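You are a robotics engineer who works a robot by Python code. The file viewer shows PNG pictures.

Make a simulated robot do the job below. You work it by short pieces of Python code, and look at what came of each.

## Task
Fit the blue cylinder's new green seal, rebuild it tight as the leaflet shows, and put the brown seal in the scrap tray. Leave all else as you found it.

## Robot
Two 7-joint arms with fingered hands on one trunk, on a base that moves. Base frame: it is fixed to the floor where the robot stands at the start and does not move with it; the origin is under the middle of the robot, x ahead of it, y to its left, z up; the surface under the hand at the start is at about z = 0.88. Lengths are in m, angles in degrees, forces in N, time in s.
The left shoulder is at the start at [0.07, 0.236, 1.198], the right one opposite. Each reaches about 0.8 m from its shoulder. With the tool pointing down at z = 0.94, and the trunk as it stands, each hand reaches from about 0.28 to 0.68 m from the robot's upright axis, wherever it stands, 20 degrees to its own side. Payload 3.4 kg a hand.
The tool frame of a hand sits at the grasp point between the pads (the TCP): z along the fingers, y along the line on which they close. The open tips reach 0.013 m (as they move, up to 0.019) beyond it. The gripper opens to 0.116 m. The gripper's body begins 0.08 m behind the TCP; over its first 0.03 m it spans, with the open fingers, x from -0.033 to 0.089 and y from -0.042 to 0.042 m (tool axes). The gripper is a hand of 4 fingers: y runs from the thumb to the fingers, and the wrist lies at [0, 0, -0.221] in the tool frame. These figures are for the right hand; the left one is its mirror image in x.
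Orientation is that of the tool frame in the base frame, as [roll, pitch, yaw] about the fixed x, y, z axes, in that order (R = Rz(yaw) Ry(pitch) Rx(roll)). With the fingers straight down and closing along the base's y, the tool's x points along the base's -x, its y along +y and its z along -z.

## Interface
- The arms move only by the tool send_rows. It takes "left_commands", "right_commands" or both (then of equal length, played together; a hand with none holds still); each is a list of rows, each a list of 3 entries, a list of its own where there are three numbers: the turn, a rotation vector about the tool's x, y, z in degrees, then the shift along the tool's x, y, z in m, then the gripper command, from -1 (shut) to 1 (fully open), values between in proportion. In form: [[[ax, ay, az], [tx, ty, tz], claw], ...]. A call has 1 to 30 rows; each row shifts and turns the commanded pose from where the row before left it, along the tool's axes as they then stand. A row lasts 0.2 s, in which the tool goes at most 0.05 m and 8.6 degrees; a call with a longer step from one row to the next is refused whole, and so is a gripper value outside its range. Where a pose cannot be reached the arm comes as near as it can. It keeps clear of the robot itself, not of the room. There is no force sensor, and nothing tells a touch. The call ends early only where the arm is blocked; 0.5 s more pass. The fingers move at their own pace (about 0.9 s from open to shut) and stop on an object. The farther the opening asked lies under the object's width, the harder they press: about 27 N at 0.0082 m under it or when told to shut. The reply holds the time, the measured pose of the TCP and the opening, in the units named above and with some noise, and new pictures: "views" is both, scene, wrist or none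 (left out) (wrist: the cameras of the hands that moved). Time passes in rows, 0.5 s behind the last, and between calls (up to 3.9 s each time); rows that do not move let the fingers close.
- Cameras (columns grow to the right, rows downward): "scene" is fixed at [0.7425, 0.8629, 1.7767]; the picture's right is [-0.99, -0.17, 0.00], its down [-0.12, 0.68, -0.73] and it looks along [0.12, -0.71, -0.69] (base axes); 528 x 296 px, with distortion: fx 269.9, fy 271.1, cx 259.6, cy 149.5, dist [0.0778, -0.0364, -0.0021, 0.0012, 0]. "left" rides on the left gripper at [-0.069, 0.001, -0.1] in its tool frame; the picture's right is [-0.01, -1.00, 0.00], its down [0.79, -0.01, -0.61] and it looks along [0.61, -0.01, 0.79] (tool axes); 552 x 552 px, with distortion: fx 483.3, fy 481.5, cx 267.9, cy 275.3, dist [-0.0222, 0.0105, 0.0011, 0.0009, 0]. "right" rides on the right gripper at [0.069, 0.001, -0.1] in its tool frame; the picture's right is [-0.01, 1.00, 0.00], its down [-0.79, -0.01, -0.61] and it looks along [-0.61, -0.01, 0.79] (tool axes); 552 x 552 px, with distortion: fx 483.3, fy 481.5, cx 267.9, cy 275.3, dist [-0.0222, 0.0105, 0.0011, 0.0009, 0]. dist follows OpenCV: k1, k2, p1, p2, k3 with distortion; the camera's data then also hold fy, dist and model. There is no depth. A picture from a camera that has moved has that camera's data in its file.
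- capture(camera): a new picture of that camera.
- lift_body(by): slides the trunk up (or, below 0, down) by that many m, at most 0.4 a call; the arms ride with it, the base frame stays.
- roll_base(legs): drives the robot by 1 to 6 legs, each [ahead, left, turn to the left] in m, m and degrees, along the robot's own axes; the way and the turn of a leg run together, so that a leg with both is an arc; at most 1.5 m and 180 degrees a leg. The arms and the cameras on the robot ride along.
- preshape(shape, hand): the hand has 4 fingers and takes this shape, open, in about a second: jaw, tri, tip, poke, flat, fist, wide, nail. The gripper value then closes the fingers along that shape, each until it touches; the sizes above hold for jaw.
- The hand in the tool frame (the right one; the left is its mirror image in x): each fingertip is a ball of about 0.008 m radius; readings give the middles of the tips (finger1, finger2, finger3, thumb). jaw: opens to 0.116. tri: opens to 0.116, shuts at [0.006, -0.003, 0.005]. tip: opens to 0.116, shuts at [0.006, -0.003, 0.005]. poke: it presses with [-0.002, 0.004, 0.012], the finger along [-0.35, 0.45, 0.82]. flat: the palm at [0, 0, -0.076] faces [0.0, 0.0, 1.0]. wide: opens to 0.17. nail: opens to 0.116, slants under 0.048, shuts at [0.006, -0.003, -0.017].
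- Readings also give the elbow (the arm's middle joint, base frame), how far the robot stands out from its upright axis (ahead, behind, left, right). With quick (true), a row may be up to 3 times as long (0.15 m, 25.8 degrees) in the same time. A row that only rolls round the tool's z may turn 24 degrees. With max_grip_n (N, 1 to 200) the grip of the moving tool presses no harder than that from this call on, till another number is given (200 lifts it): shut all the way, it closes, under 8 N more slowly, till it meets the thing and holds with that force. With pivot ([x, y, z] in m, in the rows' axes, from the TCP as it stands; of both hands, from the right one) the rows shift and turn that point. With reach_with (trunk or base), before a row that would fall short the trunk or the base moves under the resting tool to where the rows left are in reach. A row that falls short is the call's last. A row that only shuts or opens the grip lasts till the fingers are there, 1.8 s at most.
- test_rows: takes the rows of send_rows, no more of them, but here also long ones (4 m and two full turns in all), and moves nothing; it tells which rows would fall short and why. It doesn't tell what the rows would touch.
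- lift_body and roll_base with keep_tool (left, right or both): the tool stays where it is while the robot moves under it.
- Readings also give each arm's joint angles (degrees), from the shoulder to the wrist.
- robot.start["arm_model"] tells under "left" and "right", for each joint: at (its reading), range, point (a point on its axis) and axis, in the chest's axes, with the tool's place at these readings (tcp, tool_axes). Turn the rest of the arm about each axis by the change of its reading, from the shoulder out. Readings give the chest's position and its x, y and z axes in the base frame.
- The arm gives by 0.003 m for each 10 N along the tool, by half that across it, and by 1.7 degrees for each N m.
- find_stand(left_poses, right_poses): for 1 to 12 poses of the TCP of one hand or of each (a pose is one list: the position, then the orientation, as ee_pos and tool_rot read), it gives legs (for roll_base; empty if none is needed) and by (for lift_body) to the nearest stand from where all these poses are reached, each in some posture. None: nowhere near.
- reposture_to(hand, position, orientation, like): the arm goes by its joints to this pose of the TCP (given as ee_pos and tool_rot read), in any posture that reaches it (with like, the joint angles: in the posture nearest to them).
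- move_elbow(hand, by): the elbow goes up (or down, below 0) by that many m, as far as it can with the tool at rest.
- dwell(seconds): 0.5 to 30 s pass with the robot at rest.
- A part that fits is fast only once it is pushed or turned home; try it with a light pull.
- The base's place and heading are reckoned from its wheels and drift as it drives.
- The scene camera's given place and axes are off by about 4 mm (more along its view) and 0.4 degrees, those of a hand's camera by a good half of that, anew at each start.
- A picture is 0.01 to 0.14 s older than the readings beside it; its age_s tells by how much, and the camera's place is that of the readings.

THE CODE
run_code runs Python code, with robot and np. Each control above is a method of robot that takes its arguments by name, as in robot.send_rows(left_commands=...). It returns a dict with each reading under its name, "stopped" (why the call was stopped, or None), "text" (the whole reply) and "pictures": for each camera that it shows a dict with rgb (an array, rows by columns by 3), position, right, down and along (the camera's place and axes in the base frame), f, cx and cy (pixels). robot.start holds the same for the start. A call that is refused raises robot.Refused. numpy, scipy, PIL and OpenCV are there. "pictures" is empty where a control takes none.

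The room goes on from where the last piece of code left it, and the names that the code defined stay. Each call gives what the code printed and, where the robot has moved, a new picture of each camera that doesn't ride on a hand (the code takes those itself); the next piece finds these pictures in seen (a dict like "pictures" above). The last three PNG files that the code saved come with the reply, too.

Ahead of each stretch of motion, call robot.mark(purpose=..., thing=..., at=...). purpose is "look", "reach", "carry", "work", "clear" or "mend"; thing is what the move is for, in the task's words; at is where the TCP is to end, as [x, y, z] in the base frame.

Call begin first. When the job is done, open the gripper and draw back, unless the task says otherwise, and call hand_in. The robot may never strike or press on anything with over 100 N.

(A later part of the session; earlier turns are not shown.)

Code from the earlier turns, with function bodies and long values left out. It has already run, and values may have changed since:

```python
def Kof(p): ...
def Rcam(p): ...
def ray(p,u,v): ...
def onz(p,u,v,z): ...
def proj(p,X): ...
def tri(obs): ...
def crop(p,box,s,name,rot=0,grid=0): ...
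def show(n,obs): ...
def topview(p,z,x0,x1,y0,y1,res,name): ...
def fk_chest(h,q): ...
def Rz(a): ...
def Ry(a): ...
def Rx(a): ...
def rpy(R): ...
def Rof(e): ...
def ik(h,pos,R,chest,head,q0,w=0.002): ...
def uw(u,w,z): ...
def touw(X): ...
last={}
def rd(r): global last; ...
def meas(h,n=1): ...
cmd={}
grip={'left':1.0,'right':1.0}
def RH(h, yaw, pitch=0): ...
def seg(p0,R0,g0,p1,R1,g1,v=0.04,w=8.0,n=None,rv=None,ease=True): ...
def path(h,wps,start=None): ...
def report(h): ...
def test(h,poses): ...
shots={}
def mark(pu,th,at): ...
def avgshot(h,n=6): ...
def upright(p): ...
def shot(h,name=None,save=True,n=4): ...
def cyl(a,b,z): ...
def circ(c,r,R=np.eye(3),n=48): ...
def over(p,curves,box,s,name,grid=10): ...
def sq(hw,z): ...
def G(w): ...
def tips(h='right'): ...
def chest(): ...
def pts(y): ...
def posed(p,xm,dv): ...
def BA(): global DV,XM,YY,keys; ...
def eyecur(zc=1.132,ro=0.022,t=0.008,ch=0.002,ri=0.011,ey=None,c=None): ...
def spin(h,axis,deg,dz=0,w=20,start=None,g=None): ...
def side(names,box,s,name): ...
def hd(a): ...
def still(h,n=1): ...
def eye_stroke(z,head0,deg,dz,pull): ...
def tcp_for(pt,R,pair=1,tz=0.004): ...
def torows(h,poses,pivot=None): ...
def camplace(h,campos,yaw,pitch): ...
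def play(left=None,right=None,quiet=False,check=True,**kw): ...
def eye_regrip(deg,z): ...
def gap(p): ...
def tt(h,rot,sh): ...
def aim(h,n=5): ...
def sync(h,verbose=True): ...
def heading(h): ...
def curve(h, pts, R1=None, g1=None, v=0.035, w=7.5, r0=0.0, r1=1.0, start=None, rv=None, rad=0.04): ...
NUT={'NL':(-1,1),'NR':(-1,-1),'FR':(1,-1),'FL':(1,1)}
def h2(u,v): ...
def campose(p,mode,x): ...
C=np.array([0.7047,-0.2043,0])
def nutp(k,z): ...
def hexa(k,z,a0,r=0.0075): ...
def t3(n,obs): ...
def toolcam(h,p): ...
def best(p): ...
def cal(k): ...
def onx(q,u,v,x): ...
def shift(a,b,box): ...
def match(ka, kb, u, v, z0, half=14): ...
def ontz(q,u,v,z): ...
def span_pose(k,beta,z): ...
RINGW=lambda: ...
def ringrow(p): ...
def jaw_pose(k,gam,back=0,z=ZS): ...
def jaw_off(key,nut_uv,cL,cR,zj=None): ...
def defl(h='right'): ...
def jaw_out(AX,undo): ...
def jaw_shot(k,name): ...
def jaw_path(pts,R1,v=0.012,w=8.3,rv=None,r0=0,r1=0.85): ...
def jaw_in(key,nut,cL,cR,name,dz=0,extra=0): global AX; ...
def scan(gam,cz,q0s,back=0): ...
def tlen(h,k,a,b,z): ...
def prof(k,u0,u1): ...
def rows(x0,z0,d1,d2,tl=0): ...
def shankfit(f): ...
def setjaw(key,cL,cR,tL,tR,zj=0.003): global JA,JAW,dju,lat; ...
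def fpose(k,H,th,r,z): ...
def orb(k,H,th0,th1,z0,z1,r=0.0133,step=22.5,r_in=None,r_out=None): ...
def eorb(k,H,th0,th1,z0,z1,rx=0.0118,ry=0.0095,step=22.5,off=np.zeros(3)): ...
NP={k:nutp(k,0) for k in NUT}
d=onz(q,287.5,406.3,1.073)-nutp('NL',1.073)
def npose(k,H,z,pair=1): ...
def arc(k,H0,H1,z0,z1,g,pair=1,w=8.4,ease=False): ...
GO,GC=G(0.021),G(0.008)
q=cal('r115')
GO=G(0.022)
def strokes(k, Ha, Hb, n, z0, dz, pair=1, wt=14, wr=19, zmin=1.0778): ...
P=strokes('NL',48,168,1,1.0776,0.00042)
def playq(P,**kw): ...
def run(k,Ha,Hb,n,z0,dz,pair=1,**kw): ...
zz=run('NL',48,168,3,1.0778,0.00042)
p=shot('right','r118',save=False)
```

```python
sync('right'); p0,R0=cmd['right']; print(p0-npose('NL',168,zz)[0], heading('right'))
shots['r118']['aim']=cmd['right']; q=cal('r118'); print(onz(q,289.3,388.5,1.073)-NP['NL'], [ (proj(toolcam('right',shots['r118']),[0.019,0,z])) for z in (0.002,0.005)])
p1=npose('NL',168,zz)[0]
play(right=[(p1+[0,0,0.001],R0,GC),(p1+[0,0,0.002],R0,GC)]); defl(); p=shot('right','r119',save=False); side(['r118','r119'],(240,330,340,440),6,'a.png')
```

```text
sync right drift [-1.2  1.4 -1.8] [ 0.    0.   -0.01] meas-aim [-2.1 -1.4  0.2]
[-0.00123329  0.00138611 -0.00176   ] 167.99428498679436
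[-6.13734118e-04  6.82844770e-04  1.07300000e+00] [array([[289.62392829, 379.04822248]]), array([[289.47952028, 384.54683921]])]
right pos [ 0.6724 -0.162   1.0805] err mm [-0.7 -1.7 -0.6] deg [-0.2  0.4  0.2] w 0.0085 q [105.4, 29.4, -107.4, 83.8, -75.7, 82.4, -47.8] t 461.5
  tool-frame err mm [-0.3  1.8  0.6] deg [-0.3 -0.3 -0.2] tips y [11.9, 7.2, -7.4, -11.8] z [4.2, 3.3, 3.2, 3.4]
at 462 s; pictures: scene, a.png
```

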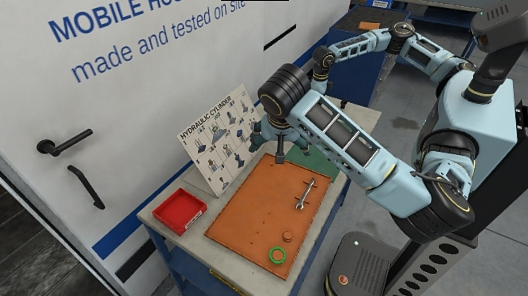

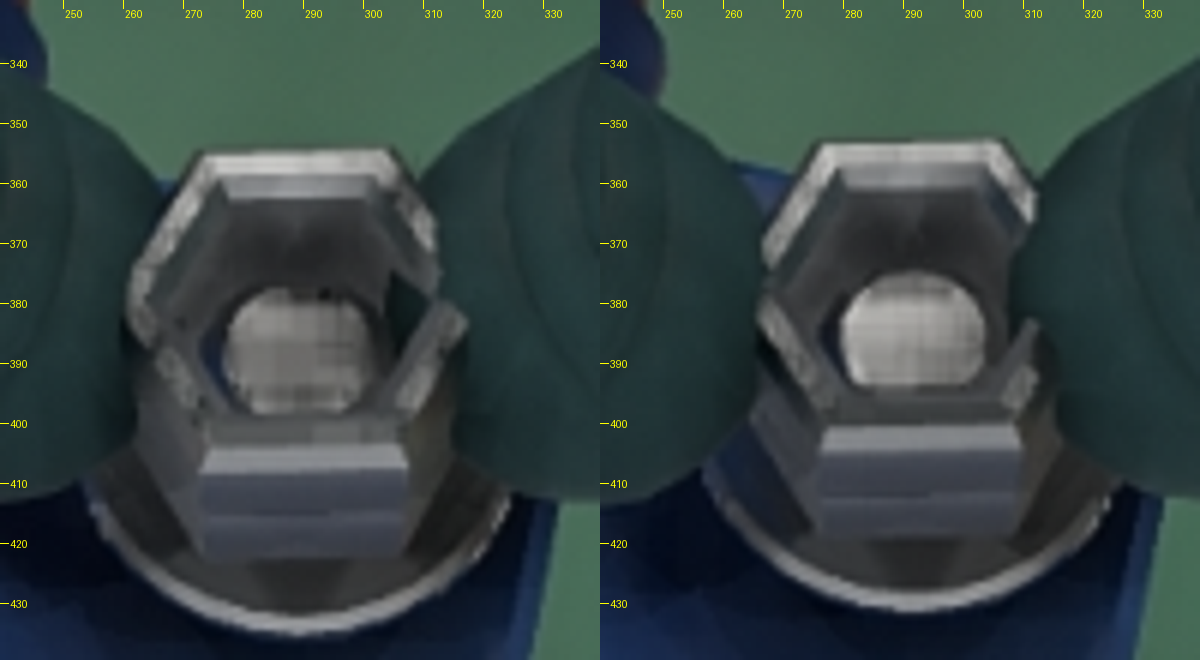

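```python
def strokes(k,Ha,Hb,n,z0,dz,pair=1,zlim=1.0778,gc=None):
    P=[]; z=z0; gc=GC if gc is None else gc; D=Hb-Ha
    for i in range(n):
        za,zb=max(z,zlim),max(z+dz,zlim)
        P+=[(*npose(k,Hb+np.sign(D)*0.7,za,pair),GO)]
        P+=[(*npose(k,Hb-D*f,za,pair),GO) for f in (0.09,0.295,0.5,0.705,0.91)]+[(*npose(k,Ha-np.sign(D)*0.7,za,pair),G(0.017))]
        P+=[(*npose(k,Ha,za,pair),gc)]
        P+=[(*npose(k,Ha+D*f,za+(zb-za)*f,pair),gc) for f in (0.06,0.22,0.395,0.57,0.745,0.915,1.0)]; z+=dz
    return P
def run(k,Ha,Hb,n,z0,dz,pair=1,**kw):
    z=z0
    while n>0:
        m=min(2,n); playq(strokes(k,Ha,Hb,m,z,dz,pair,**kw)); z+=dz*m; n-=m; o=cmd['right'][0]; sync('right',False)
        T=np.array(last['right_fingertips'])*1000; a=(0,3) if pair==1 else (1,2); e=cmd['right'][1].T@(meas('right')[0]-cmd['right'][0])*1000
        print(n,'tips',T[a,1].round(1),T[a,2].round(1),'err',e.round(1),'drift',((cmd['right'][0]-o)*1000).round(1),last['time_s'])
        if T[a[0],1]-T[a[1],1]<19 or np.abs(e).max()>3.5: print('odd'); break
    return z
def nshot(name,prev=None,box=(240,330,340,440)):
    p=shot('right',name,save=False); p['aim']=cmd['right']; side(([prev] if prev else [])+[name],box,6,'a.png')
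sync('right',False); zz=run('NL',48,168,2,1.0786,0.0004); nshot('r120','r119')
```

```text
0 tips [ 11.9 -11.8] [4.2 3.4] err [ 0.2 -0.   0.6] drift [ 0.2 -0.2 -0. ] 468.1
at 468 s; pictures: scene, a.png
```

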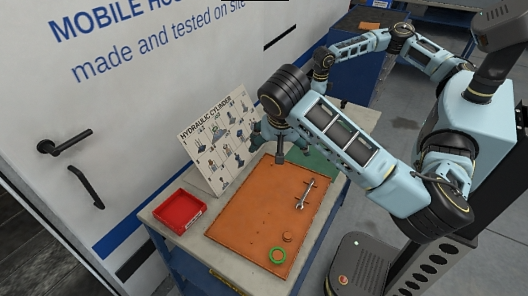

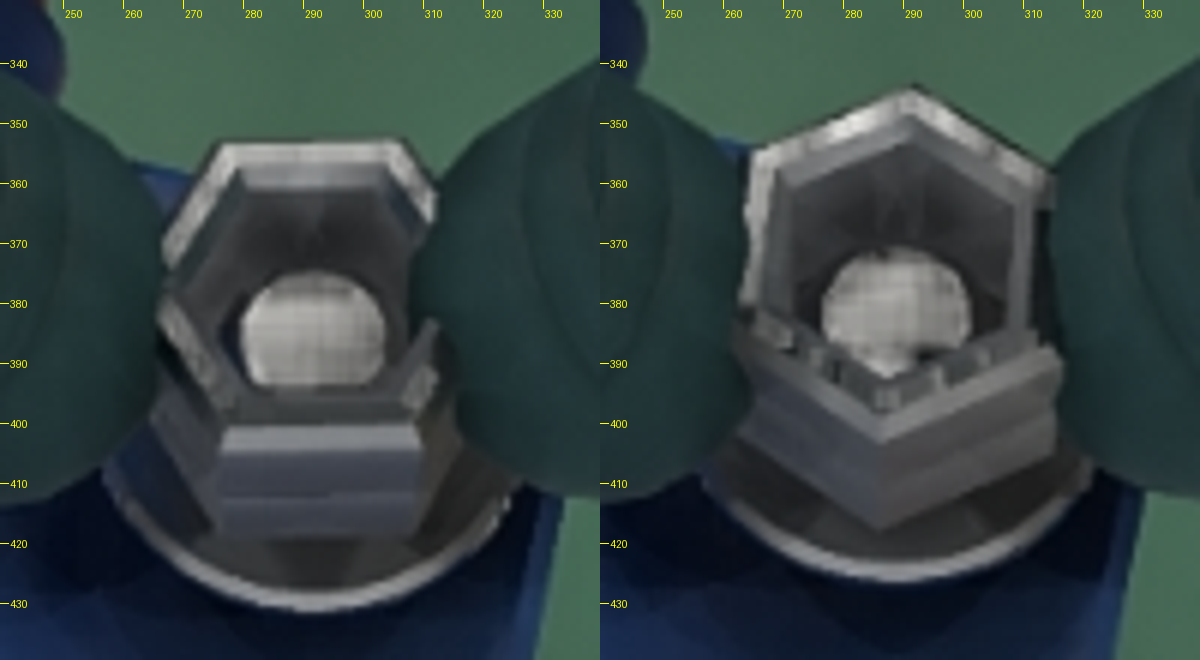

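```python
def lifttest(dz=0.002):
    p0,R0=cmd['right']; play(right=[(p0+[0,0,dz/2],R0,grip['right']),(p0+[0,0,dz],R0,grip['right'])],quiet=True); defl()
zz=run('NL',48,168,2,1.0790,0.0004); lifttest(); nshot('r121','r120')
```

```text
0 tips [ 11.9 -13.6] [4.2 4. ] err [-0.7  1.1 -1. ] drift [ 0.1 -0.5  0.5] 474.7
  tool-frame err mm [-0.6  1.1  0.8] deg [-0.2 -0.3  0.2] tips y [11.9, 6.6, -5.7, -13.6] z [4.2, 2.2, 1.8, 4.0]
at 475 s; pictures: scene, a.png
```

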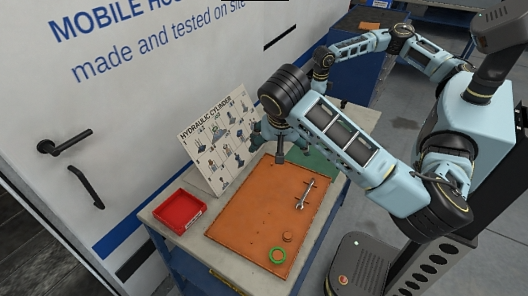

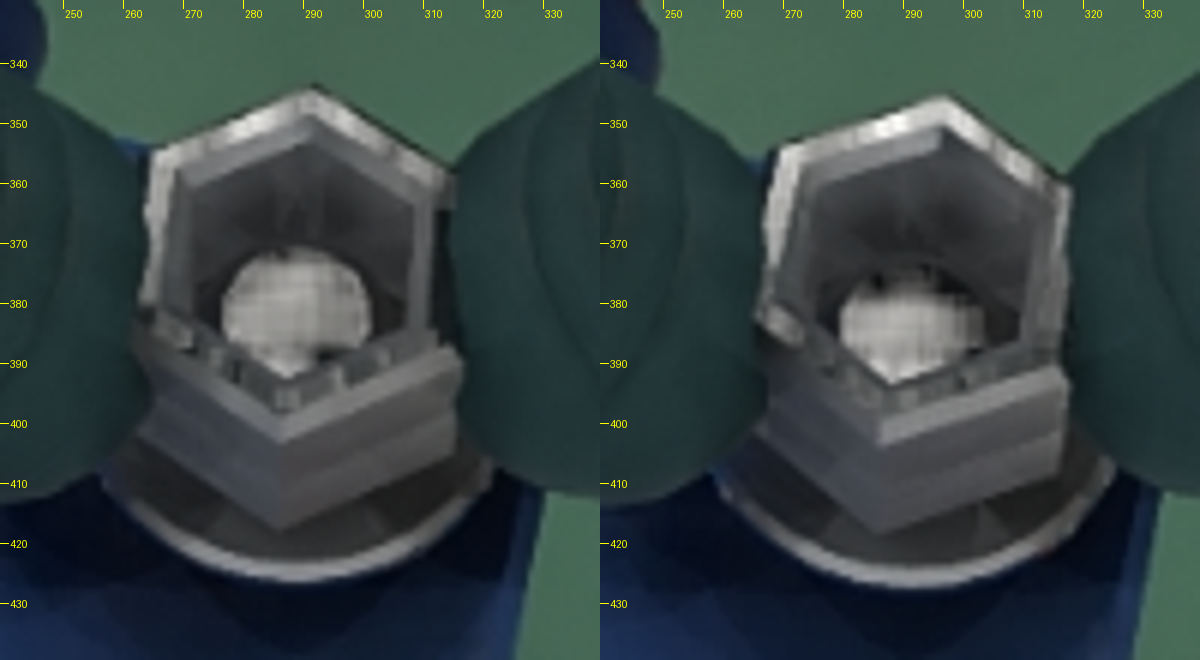

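```python
zz=run('NL',48,168,2,1.0802,0.0004); lifttest(); nshot('r122','r121')
```

```text
0 tips [ 12.7 -12.1] [3.6 3.6] err [-0.6  0.3  1. ] drift [ 0.2 -0.1  0.3] 481.7
  tool-frame err mm [ 0.9  1.1 -1.3] deg [ 0.  -0.2  0.1] tips y [11.6, 6.6, -5.7, -11.9] z [3.9, 2.2, 1.8, 4.1]
at 482 s; pictures: scene, a.png
```

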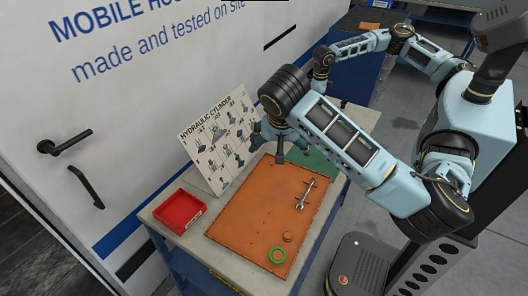

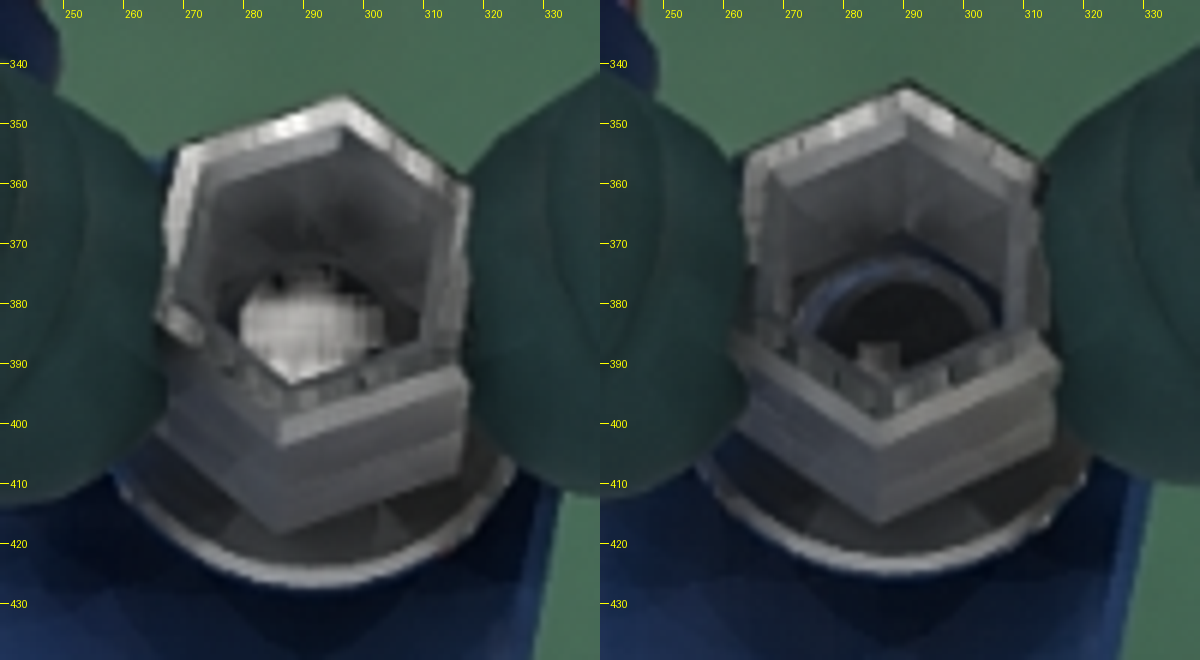

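```python
ch=np.array(last['chest position']); print(ch)
NS={'NL':uw(0.53,0.22,0),'FL':uw(0.53,0.16,0),'FR':uw(0.53,0.10,0),'NR':uw(0.53,0.04,0)}
for k,Hs in (('NL',(168,110)),('FL',(78,20)),('FR',(168,110)),('NR',(258,200))):
  for H in Hs:
    R=RH('right',H); p=tcp_for(NS[k],R,-1 if k=='FR' else 1,0)+[0,0,0.8935]
    q,e,ea=ik('right',p,R,ch,-20.9,np.array([90,40,-90,100,-90,80,115-H],float)); print(k,H,p.round(3),q.round(0),round(e*1000,1),round(ea,1))
```

```text
[0.2308 0.1481 1.2784]
NL 168 [0.555 0.013 0.894] [  72.   20. -102.  105. -111.   77.  -10.] 0.0 0.0
NL 110 [0.567 0.027 0.894] [  73.   16. -102.  101. -110.   77.   48.] 0.0 0.0
FL 78 [ 0.556 -0.028  0.894] [  73.   27. -102.  107. -111.   76.   75.] 0.0 0.0
FL 20 [ 0.57  -0.04   0.894] [  73.   28. -101.  104. -110.   76.  130.] 0.0 0.0
FR 168 [ 0.548 -0.106  0.894] [  73.   41. -101.  111. -111.   74.  -25.] 0.0 0.0
FR 110 [ 0.536 -0.12   0.894] [  73.   45. -102.  113. -111.   73.   32.] 0.0 0.0
NR 258 [ 0.504 -0.176  0.894] [  72.   58. -102.  118. -112.   71. -124.] 0.0 0.0
NR 200 [ 0.49  -0.164  0.894] [  74.   58. -105.  122. -113.   71.  -62.] 0.0 0.0
at 482 s; pictures: none, as the robot has not moved
```

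```python
NG={}
def nut_away(k,Hd,pair=1):
    p0,R0=cmd['right']; R1=RH('right',Hd); p1=tcp_for(NS[k],R1,pair,0)+[0,0,0.8938]
    mark('carry','nut to the mat',p1)
    P=path('right',[dict(p=p0+[0,0,0.004],n=1),dict(p=p0+[0,0,0.012],n=1)])
    out=(NP[k]-C)/np.linalg.norm(NP[k]-C)
    via={'NL':[p0+[0,0,0.02]+0.03*out],'NR':[p0+[0,0,0.02]+0.05*hd(190)],'FL':[p0+[0,0,0.025]+0.07*hd(110)],'FR':[p0+[0,0,0.025]+0.06*hd(230),cyl(-0.11,-0.07,1.09)]}[k]
    P+=curve('right',via+[p1+[0,0,0.07],p1],R1,v=0.035,w=8.3,r0=0.1,r1=0.9,start=P[-1],rad=0.035)
    play(right=P); defl(); sync('right',False); p=shot('right','nut_'+k,save=False); p['aim']=cmd['right']; crop(p,(160,200,420,460),3,'a.png',grid=10); NG[k]=(cmd['right'][0].copy(),cmd['right'][1].copy(),pair)
nut_away('NL',100)
```

```text
right pos [0.5713 0.0283 0.8919] err mm [ 0.8  0.1 -1.9] deg [ 0.   0.3 -0.1] w 0.012 q [93.0, 7.7, -122.0, 99.8, -92.3, 58.3, 61.1] t 485.9
  tool-frame err mm [ 0.  -0.8  1.9] deg [-0.3 -0.1  0.1] tips y [11.6, 6.6, -5.7, -11.4] z [3.9, 2.2, 1.8, 2.8]
at 486 s; pictures: scene, a.png
```

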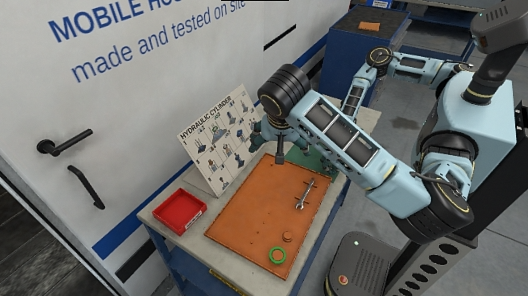

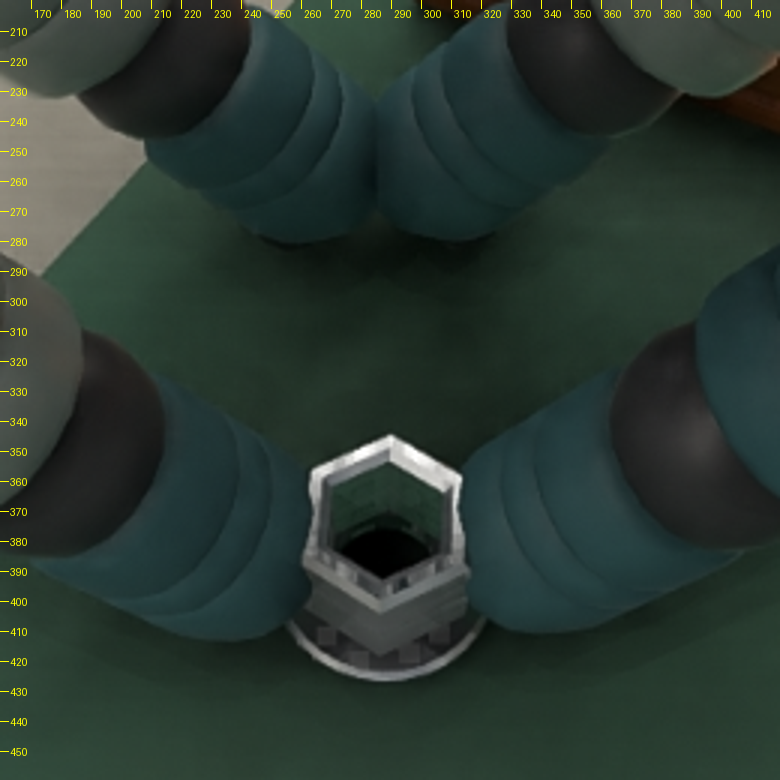

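```python
SH=NP['NL']-nutp('NL',0)
for k in ('FL','FR','NR'): NP[k]=nutp(k,0)+SH
def to_nut(k,H,pair,name,via,rel=True):
    p0,R0=cmd['right']; p1,R1=npose(k,H,1.093,pair); mark('reach',k+' nut',npose(k,H,1.0778,pair)[0])
    P=[(p0,R0,G(0.022)),(p0+[0,0,0.008],R0,G(0.024))]
    dH=H-heading('right') if abs(H-heading('right'))<179 else None
    P+=curve('right',[p0+[0,0,0.06]]+via+[p1+[0,0,0.03],p1],R1,v=0.04,w=8.3,r0=0.08,r1=0.92,start=P[-1],rad=0.03)
    play(right=P); sync('right',False); p=shot('right',name,save=False); p['aim']=cmd['right']; q=cal(name)
    u,v=proj(q,NP[k]+[0,0,1.073])[0].astype(int); over(q,[circ(NP[k]+[0,0,1.073],0.003)],(u-60,v-60,u+60,v+60),7,'a.png'); print('pred',proj(q,NP[k]+[0,0,1.073]))
to_nut('FL',-33,1,'r123',[np.array([0.64,-0.04,1.08])])
```

```text
right pos [ 0.7592 -0.2009  1.0935] err mm [ 0.1 -0.2  0.5] deg [-0.2  0.  -0. ] w 0.0252 q [104.0, 9.8, -116.4, 42.3, -63.2, 84.7, 130.2] t 491.8
pred [[286.42923829 408.8022042 ]]
at 492 s; pictures: scene, a.png
```

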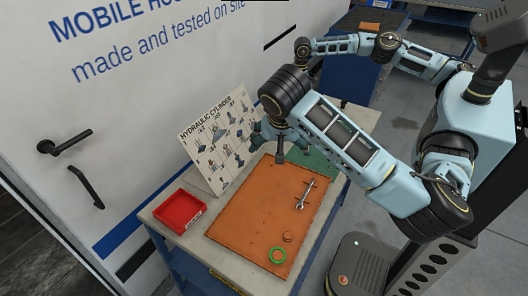

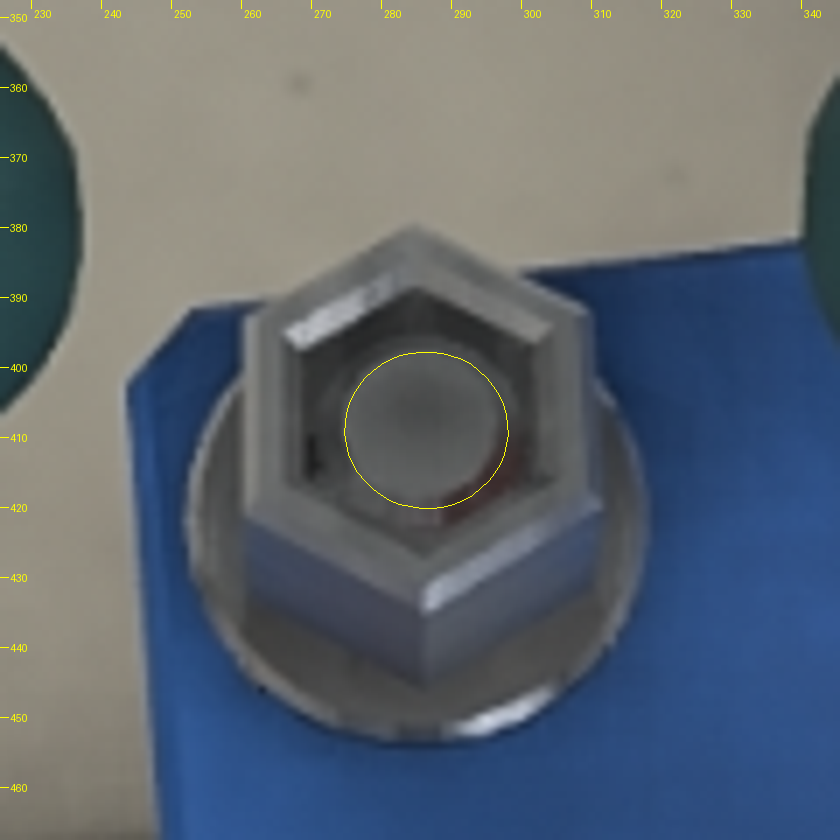

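```python
NP['FL']=NP['FL']+0.0005*hd(57)-0.0003*hd(-33)
mark('work','far-left nut',npose('FL',78,1.0778)[0])
P=path('right',[dict(p=npose('FL',-33,1.0778)[0],g=GO,n=2)])+[(*npose('FL',-33,1.0778),GC)]+arc('FL',-33,12,1.0778,1.0778,GC,w=6)
play(right=P,max_grip_n=8); defl(); sync('right',False); nshot('r124','r115')
```

```text
right pos [ 0.7619 -0.1864  1.0788] err mm [ 0.1 -0.6  1. ] deg [ 0.   0.  -0.2] w 0.0109 q [101.5, 9.3, -112.9, 43.3, -67.0, 84.2, 87.7] t 494.5
  tool-frame err mm [ 0.  -0.6 -1. ] deg [-0.  -0.   0.2] tips y [13.0, 8.5, -7.4, -12.4] z [5.3, 2.1, 2.2, 4.6]
at 495 s; pictures: scene, a.png
```

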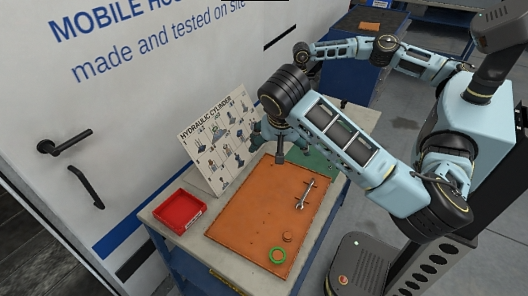

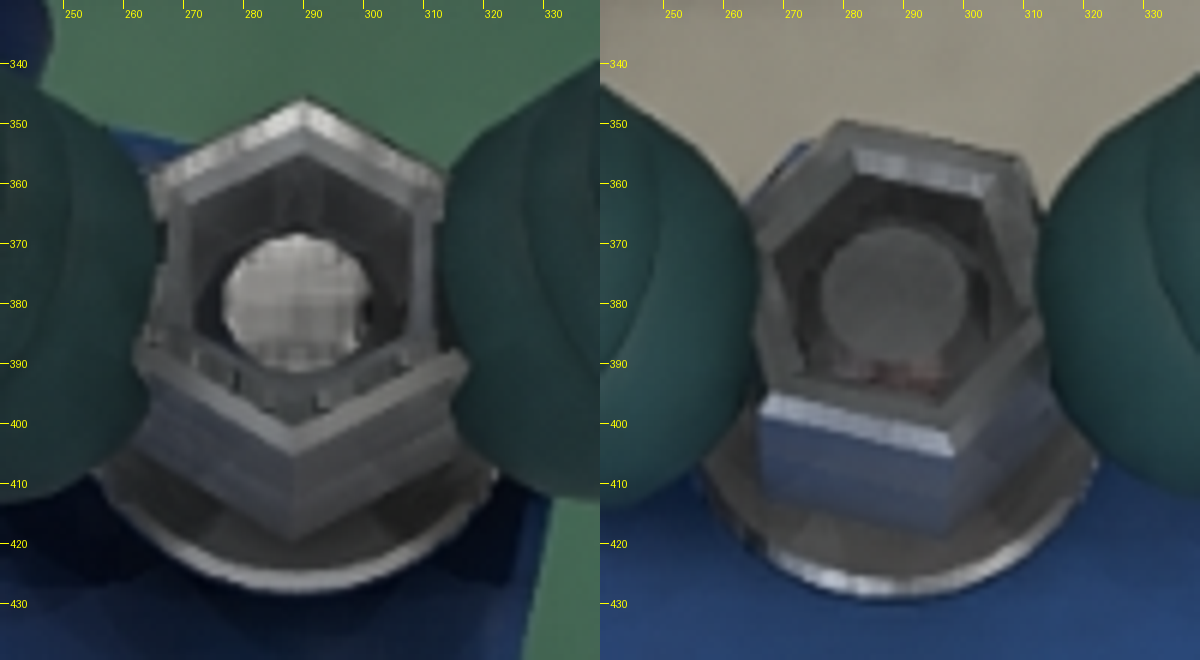

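```python
P=[(*npose('FL',12,1.0770),GO),(*npose('FL',25,1.0766),GO)][:1]+arc('FL',12,27,1.077,1.0764,GO)+[(*npose('FL',27,1.0760),G(0.004)),(*npose('FL',27,1.0755),G(0.004))]+arc('FL',27,67,1.0755,1.0755,G(0.004),w=5)
play(right=P,max_grip_n=22); defl(); sync('right',False); nshot('r125','r124')
```

```text
right pos [ 0.75   -0.1727  1.0769] err mm [-0.6 -0.4  1.4] deg [-0.2 -0.   0. ] w 0.0078 q [102.5, 12.4, -111.8, 51.8, -68.9, 82.9, 38.0] t 498.8
  tool-frame err mm [ 0.6  0.4 -1.4] deg [ 0.1  0.2 -0. ] tips y [8.5, 3.1, -4.6, -9.2] z [3.5, 2.0, 1.8, 3.3]
at 499 s; pictures: scene, a.png
```

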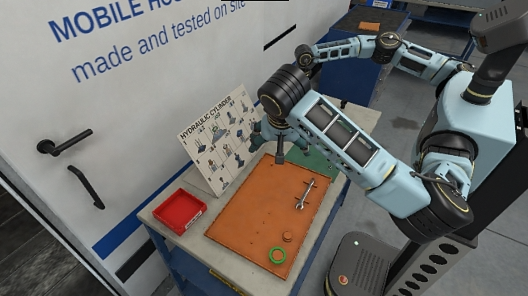

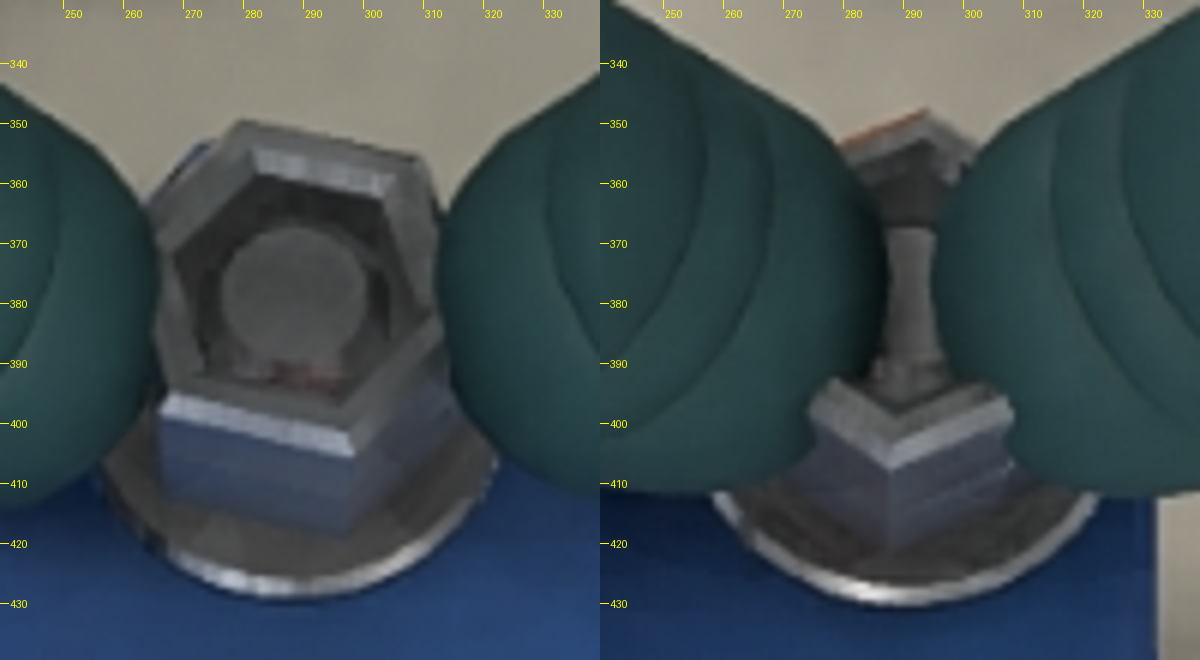

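```python
def playq(P,**kw):
    return play(right=P,check=False,quiet=True,quick=True,max_grip_n=8,**kw)
test('right',[(*npose('FL',H,1.0778),GO) for H in (60,50,40,30,20,10,0,-10,-20,-30,-42)][::1]) if False else None
zz=run('FL',-42,78,2,1.0754,0.0004); nshot('r126','r124')
```

```text
0 tips [ 13.3 -12.9] [4.2 3. ] err [0.5 0.1 0.9] drift [ 0.3 -0.3  0. ] 505.4
at 505 s; pictures: scene, a.png
```

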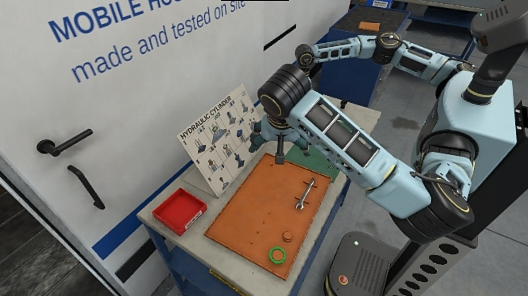

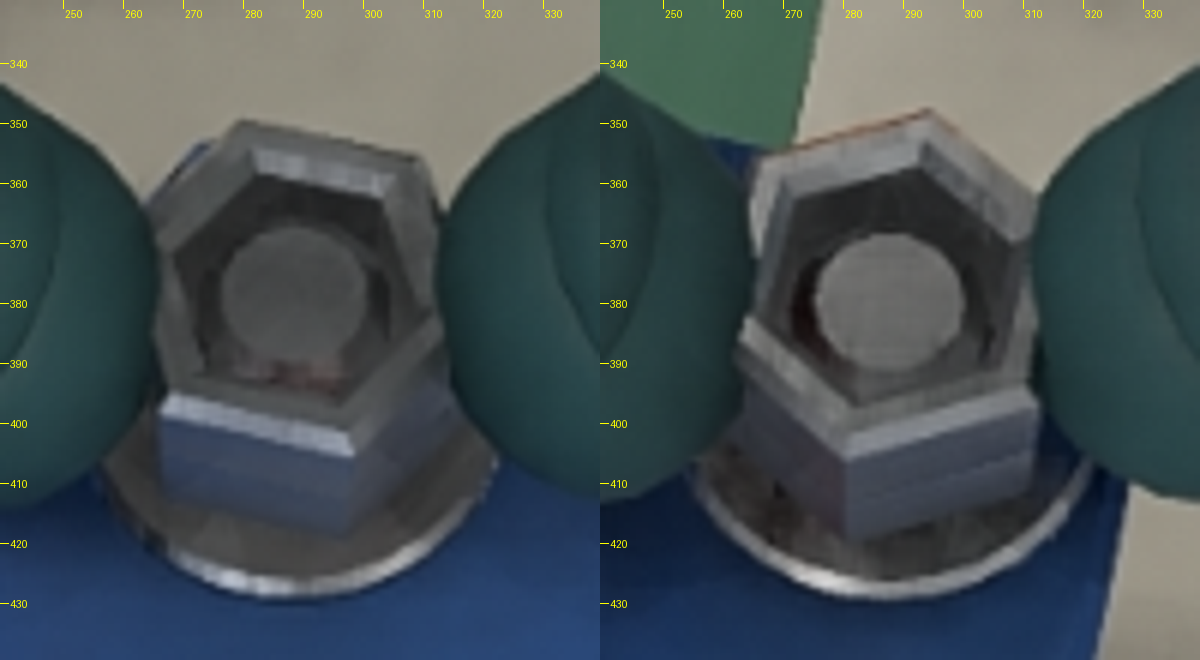

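```python
zz=run('FL',-42,78,4,zz,0.0004); nshot('r127','r126')
```

```text
2 tips [ 11.6 -14. ] [4.1 3.8] err [0.8 1.4 1.3] drift [-0.1 -0.2 -0.1] 511.9
0 tips [ 12.1 -12.7] [3.8 3.8] err [ 2.2 -0.9 -0.1] drift [-0.4  0.1 -0.4] 518.6
at 519 s; pictures: scene, a.png
```

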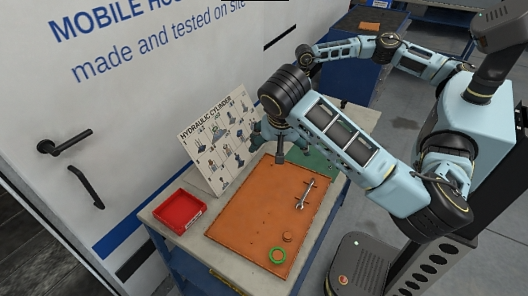

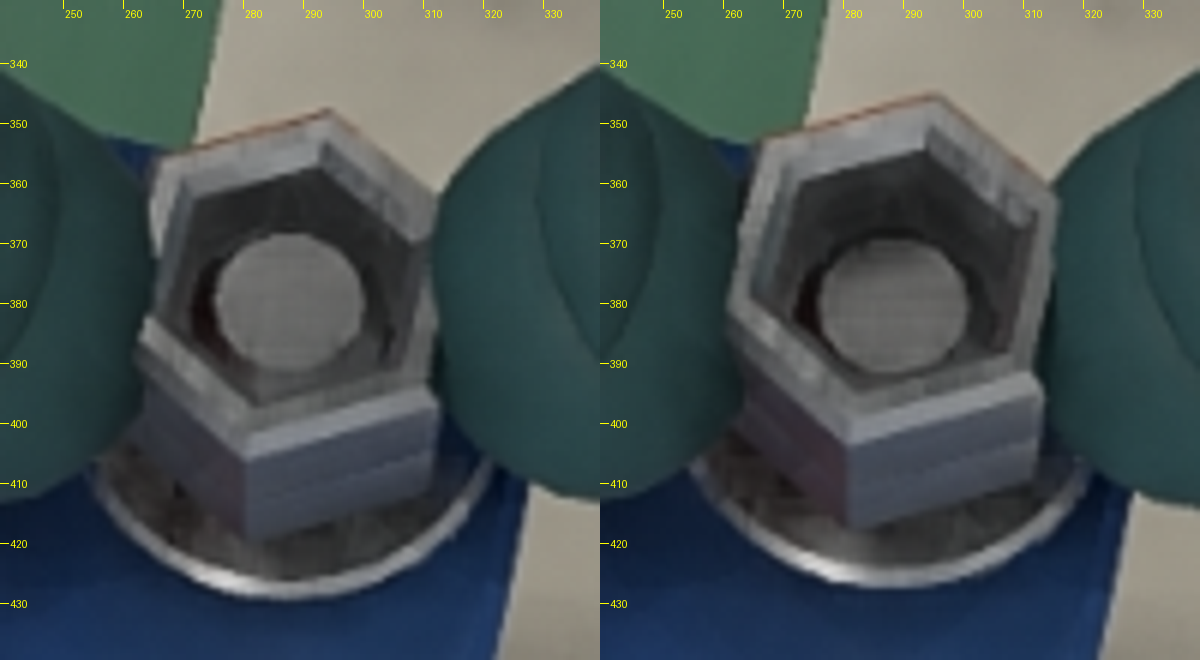

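```python
zz=run('FL',-42,78,7,zz,0.00042); nshot('r128'); lifttest(0.003); nshot('r129','r128')
```

```text
5 tips [ 12.1 -12.7] [3.8 3.8] err [ 0.8 -0.9  1. ] drift [-0.  -0.1  0.1] 525.2
3 tips [ 12.1 -12.7] [3.8 3.8] err [ 0.5  0.  -0.8] drift [-0.3 -0.2  0.4] 531.9
1 tips [ 12.3 -12.7] [3.3 2.9] err [ 1.2 -0.7 -0.5] drift [ 0.2 -0.1  0.2] 539.1
0 tips [ 11.7 -13. ] [4.2 4.3] err [ 0.4 -0.8  1. ] drift [-0.8  0.   0.2] 542.7
  tool-frame err mm [-0.7 -0.3 -0.3] deg [-0.1 -0.3 -0. ] tips y [11.7, 6.9, -6.7, -13.0] z [4.2, 1.3, 1.9, 4.3]
at 543 s; pictures: scene, a.png
```

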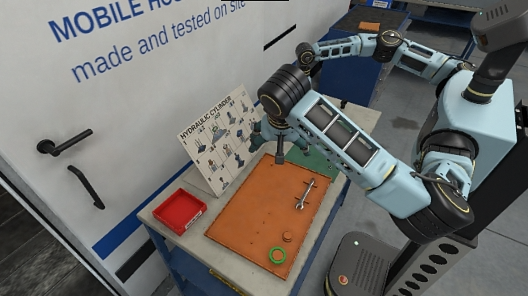

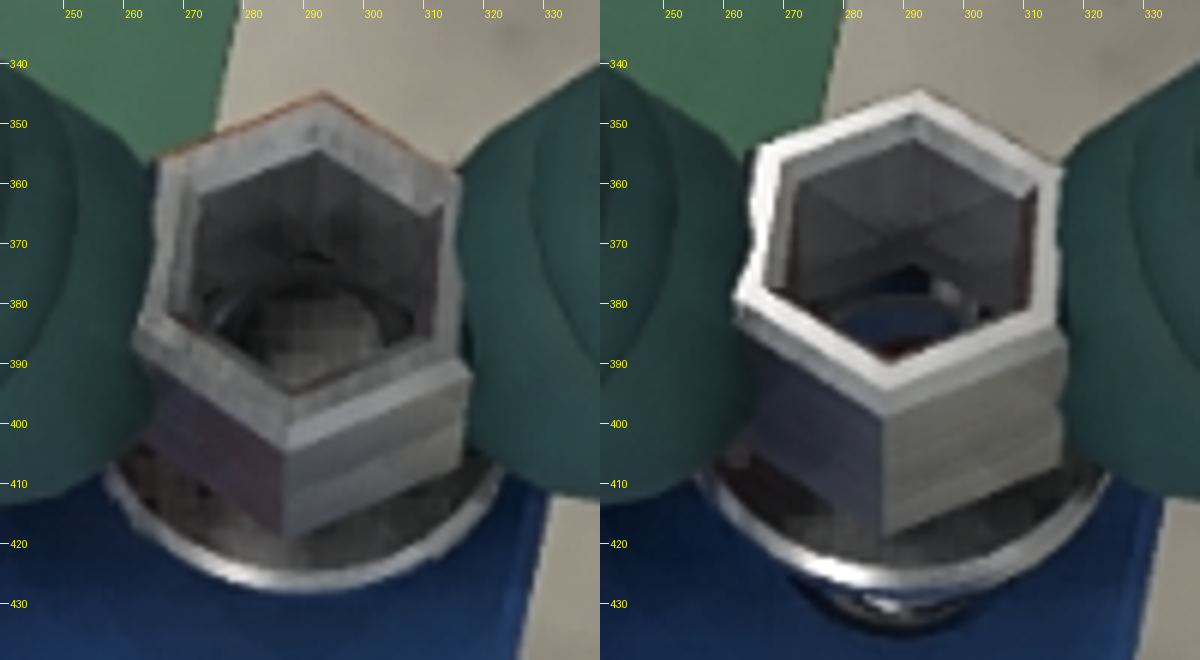

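```python
nut_away('FL',78)
```

```text
right pos [ 0.5561 -0.0281  0.894 ] err mm [ 0.5 -0.3  0.2] deg [ 0.3  0.  -0.1] w 0.0117 q [96.3, 17.5, -126.4, 107.4, -94.7, 55.1, 80.6] t 547.6
  tool-frame err mm [ 0.2 -0.5 -0.2] deg [-0.1 -0.3  0.1] tips y [11.7, 6.9, -6.7, -11.8] z [4.2, 1.3, 1.9, 4.2]
at 548 s; pictures: scene, a.png
```

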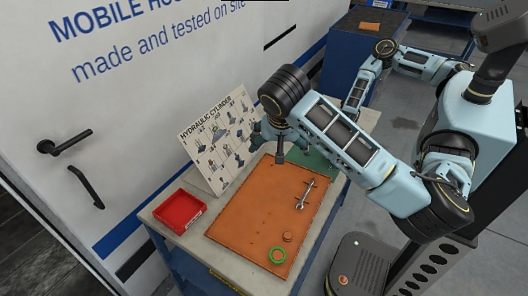

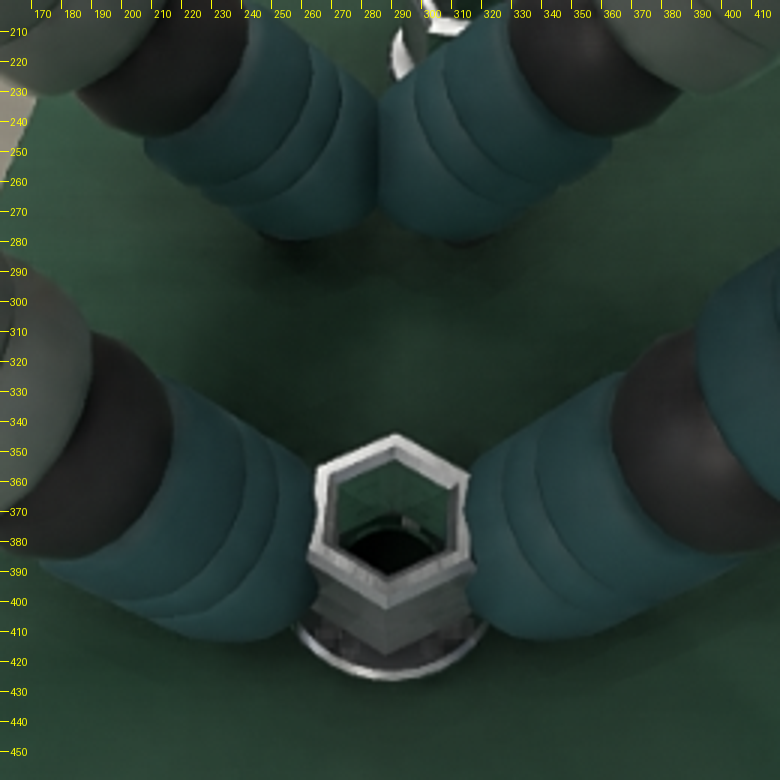

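```python
to_nut('FR',50,-1,'r130',[np.array([0.575,-0.10,1.08]),np.array([0.655,-0.265,1.13])])
```

```text
right pos [ 0.7043 -0.2558  1.094 ] err mm [-0.5  0.7  1. ] deg [0.2 0.1 0. ] w 0.0222 q [107.6, 28.1, -114.3, 63.7, -68.9, 83.3, 50.3] t 552.0
pred [[286.86511832 290.15094277]]
at 552 s; pictures: scene, a.png
```

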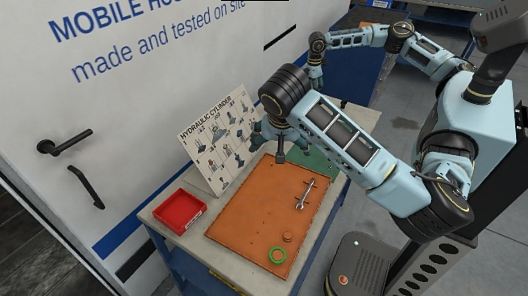

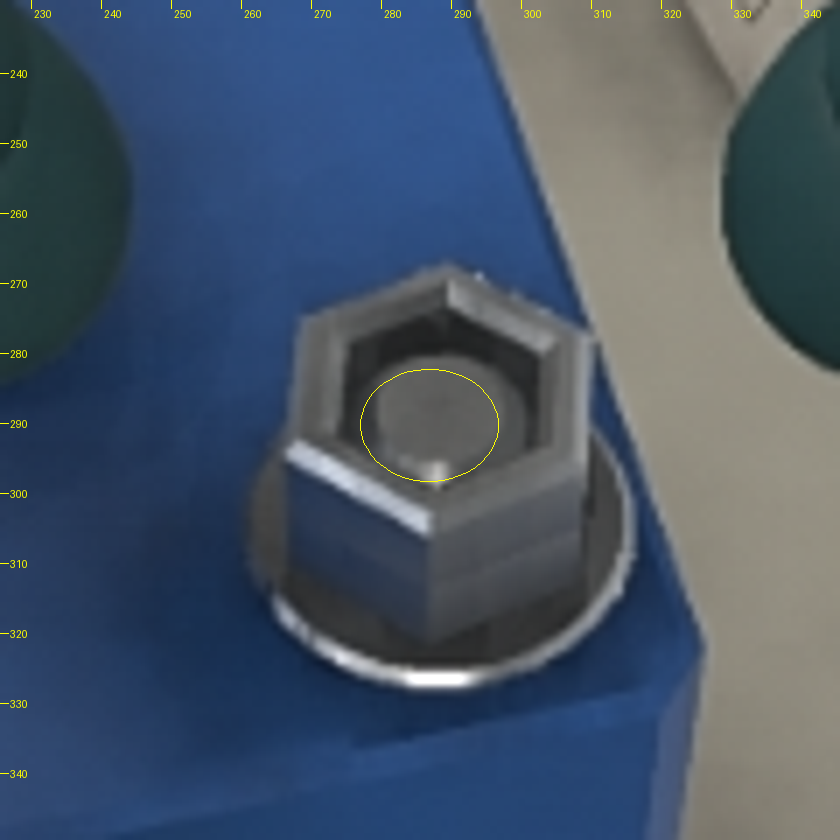

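```python
NP['FR']=NP['FR']+0.0004*hd(-40)
mark('work','far-right nut',npose('FR',168,1.0778,-1)[0])
P=path('right',[dict(p=npose('FR',50,1.0772,-1)[0],g=GO,n=2)])+[(*npose('FR',49,1.077,-1),G(0.006))]+arc('FR',49,89,1.077,1.077,G(0.006),-1,w=7)
play(right=P,max_grip_n=13); defl(); sync('right',False); nshot('r131',box=(230,200,340,320))
```

```text
right pos [ 0.7162 -0.2604  1.0791] err mm [-0.8  0.8  2.1] deg [ 0.2 -0.   0.2] w 0.0065 q [103.5, 25.5, -112.0, 57.7, -70.7, 83.1, 8.4] t 554.3
  tool-frame err mm [-0.7  0.8 -2.1] deg [-0.  -0.2 -0.2] tips y [11.7, 12.6, -13.0, -11.5] z [4.2, 6.4, 5.2, 3.9]
at 554 s; pictures: scene, a.png
```

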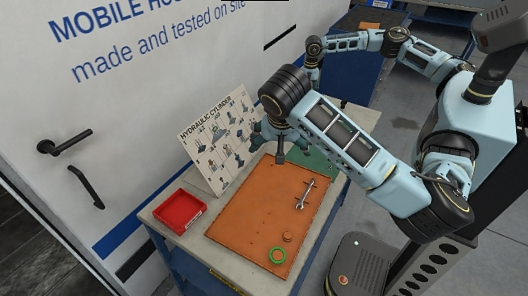

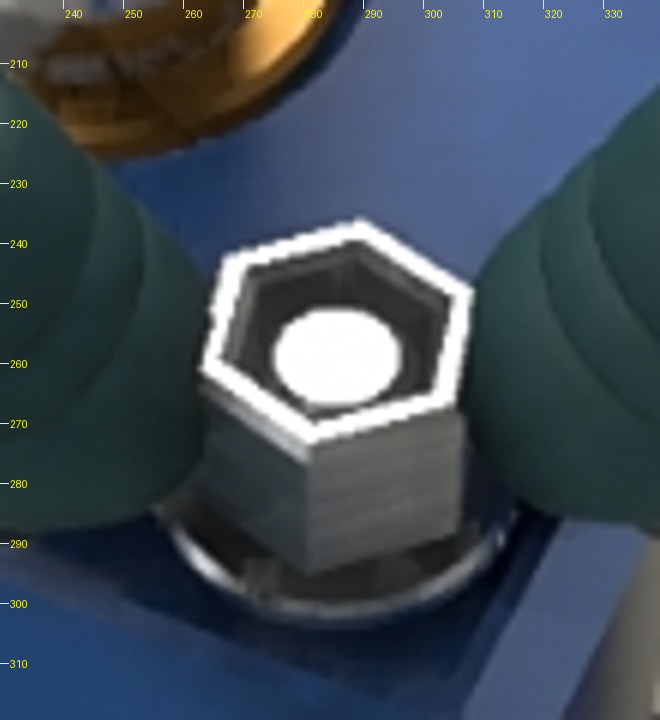

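```python
play(right=arc('FR',89,168,1.0773,1.0778,G(0.006),-1,w=16,ease=True),quick=True,check=False,quiet=True); sync('right',False)
zz=run('FR',48,168,6,1.0757,0.00042,pair=-1); nshot('r132','r131',box=(230,200,340,320))
```

```text
4 tips [ 12.9 -12.1] [2.7 3. ] err [-0.2  0.2  0.3] drift [-0.5  0.2 -0.4] 562.8
2 tips [ 13.3 -12.1] [2.7 3. ] err [-0.4  0.4  0.2] drift [-0.1  0.3 -0. ] 573.3
0 tips [ 13.5 -12.1] [2.9 3. ] err [-0.  -1.1 -1.1] drift [-0.   0.1  0.2] 579.8
at 580 s; pictures: scene, a.png
```

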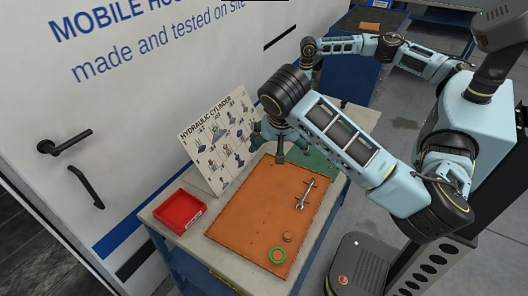

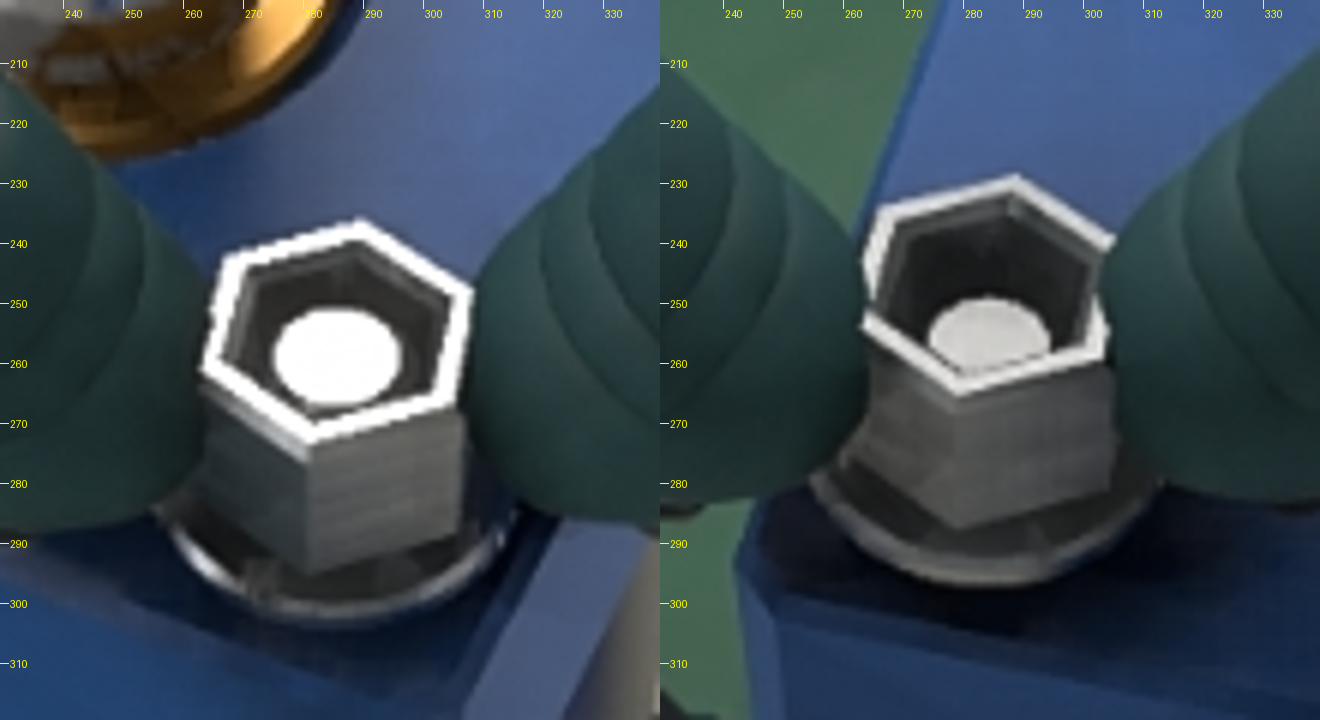

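```python
zz=run('FR',48,168,6,zz,0.00042,pair=-1); nshot('r133'); lifttest(0.003); nshot('r134','r133',box=(230,200,340,320))
```

```text
4 tips [ 12.7 -12.7] [4.7 4.9] err [-0.2 -0.1  0. ] drift [-0.   0.2 -0. ] 586.3
2 tips [ 12.7 -12.3] [4.4 3.8] err [ 1.  -0.   0.5] drift [-0.3  0.   0.4] 592.9
0 tips [ 12.6 -12.8] [5.3 4.8] err [0.5 0.5 0.5] drift [0.1 0.3 0.1] 599.4
  tool-frame err mm [ 1.  -0.4  2. ] deg [ 0.  -0.1 -0.1] tips y [11.6, 12.6, -12.8, -11.6] z [4.2, 5.3, 4.8, 4.8]
at 600 s; pictures: scene, a.png
```

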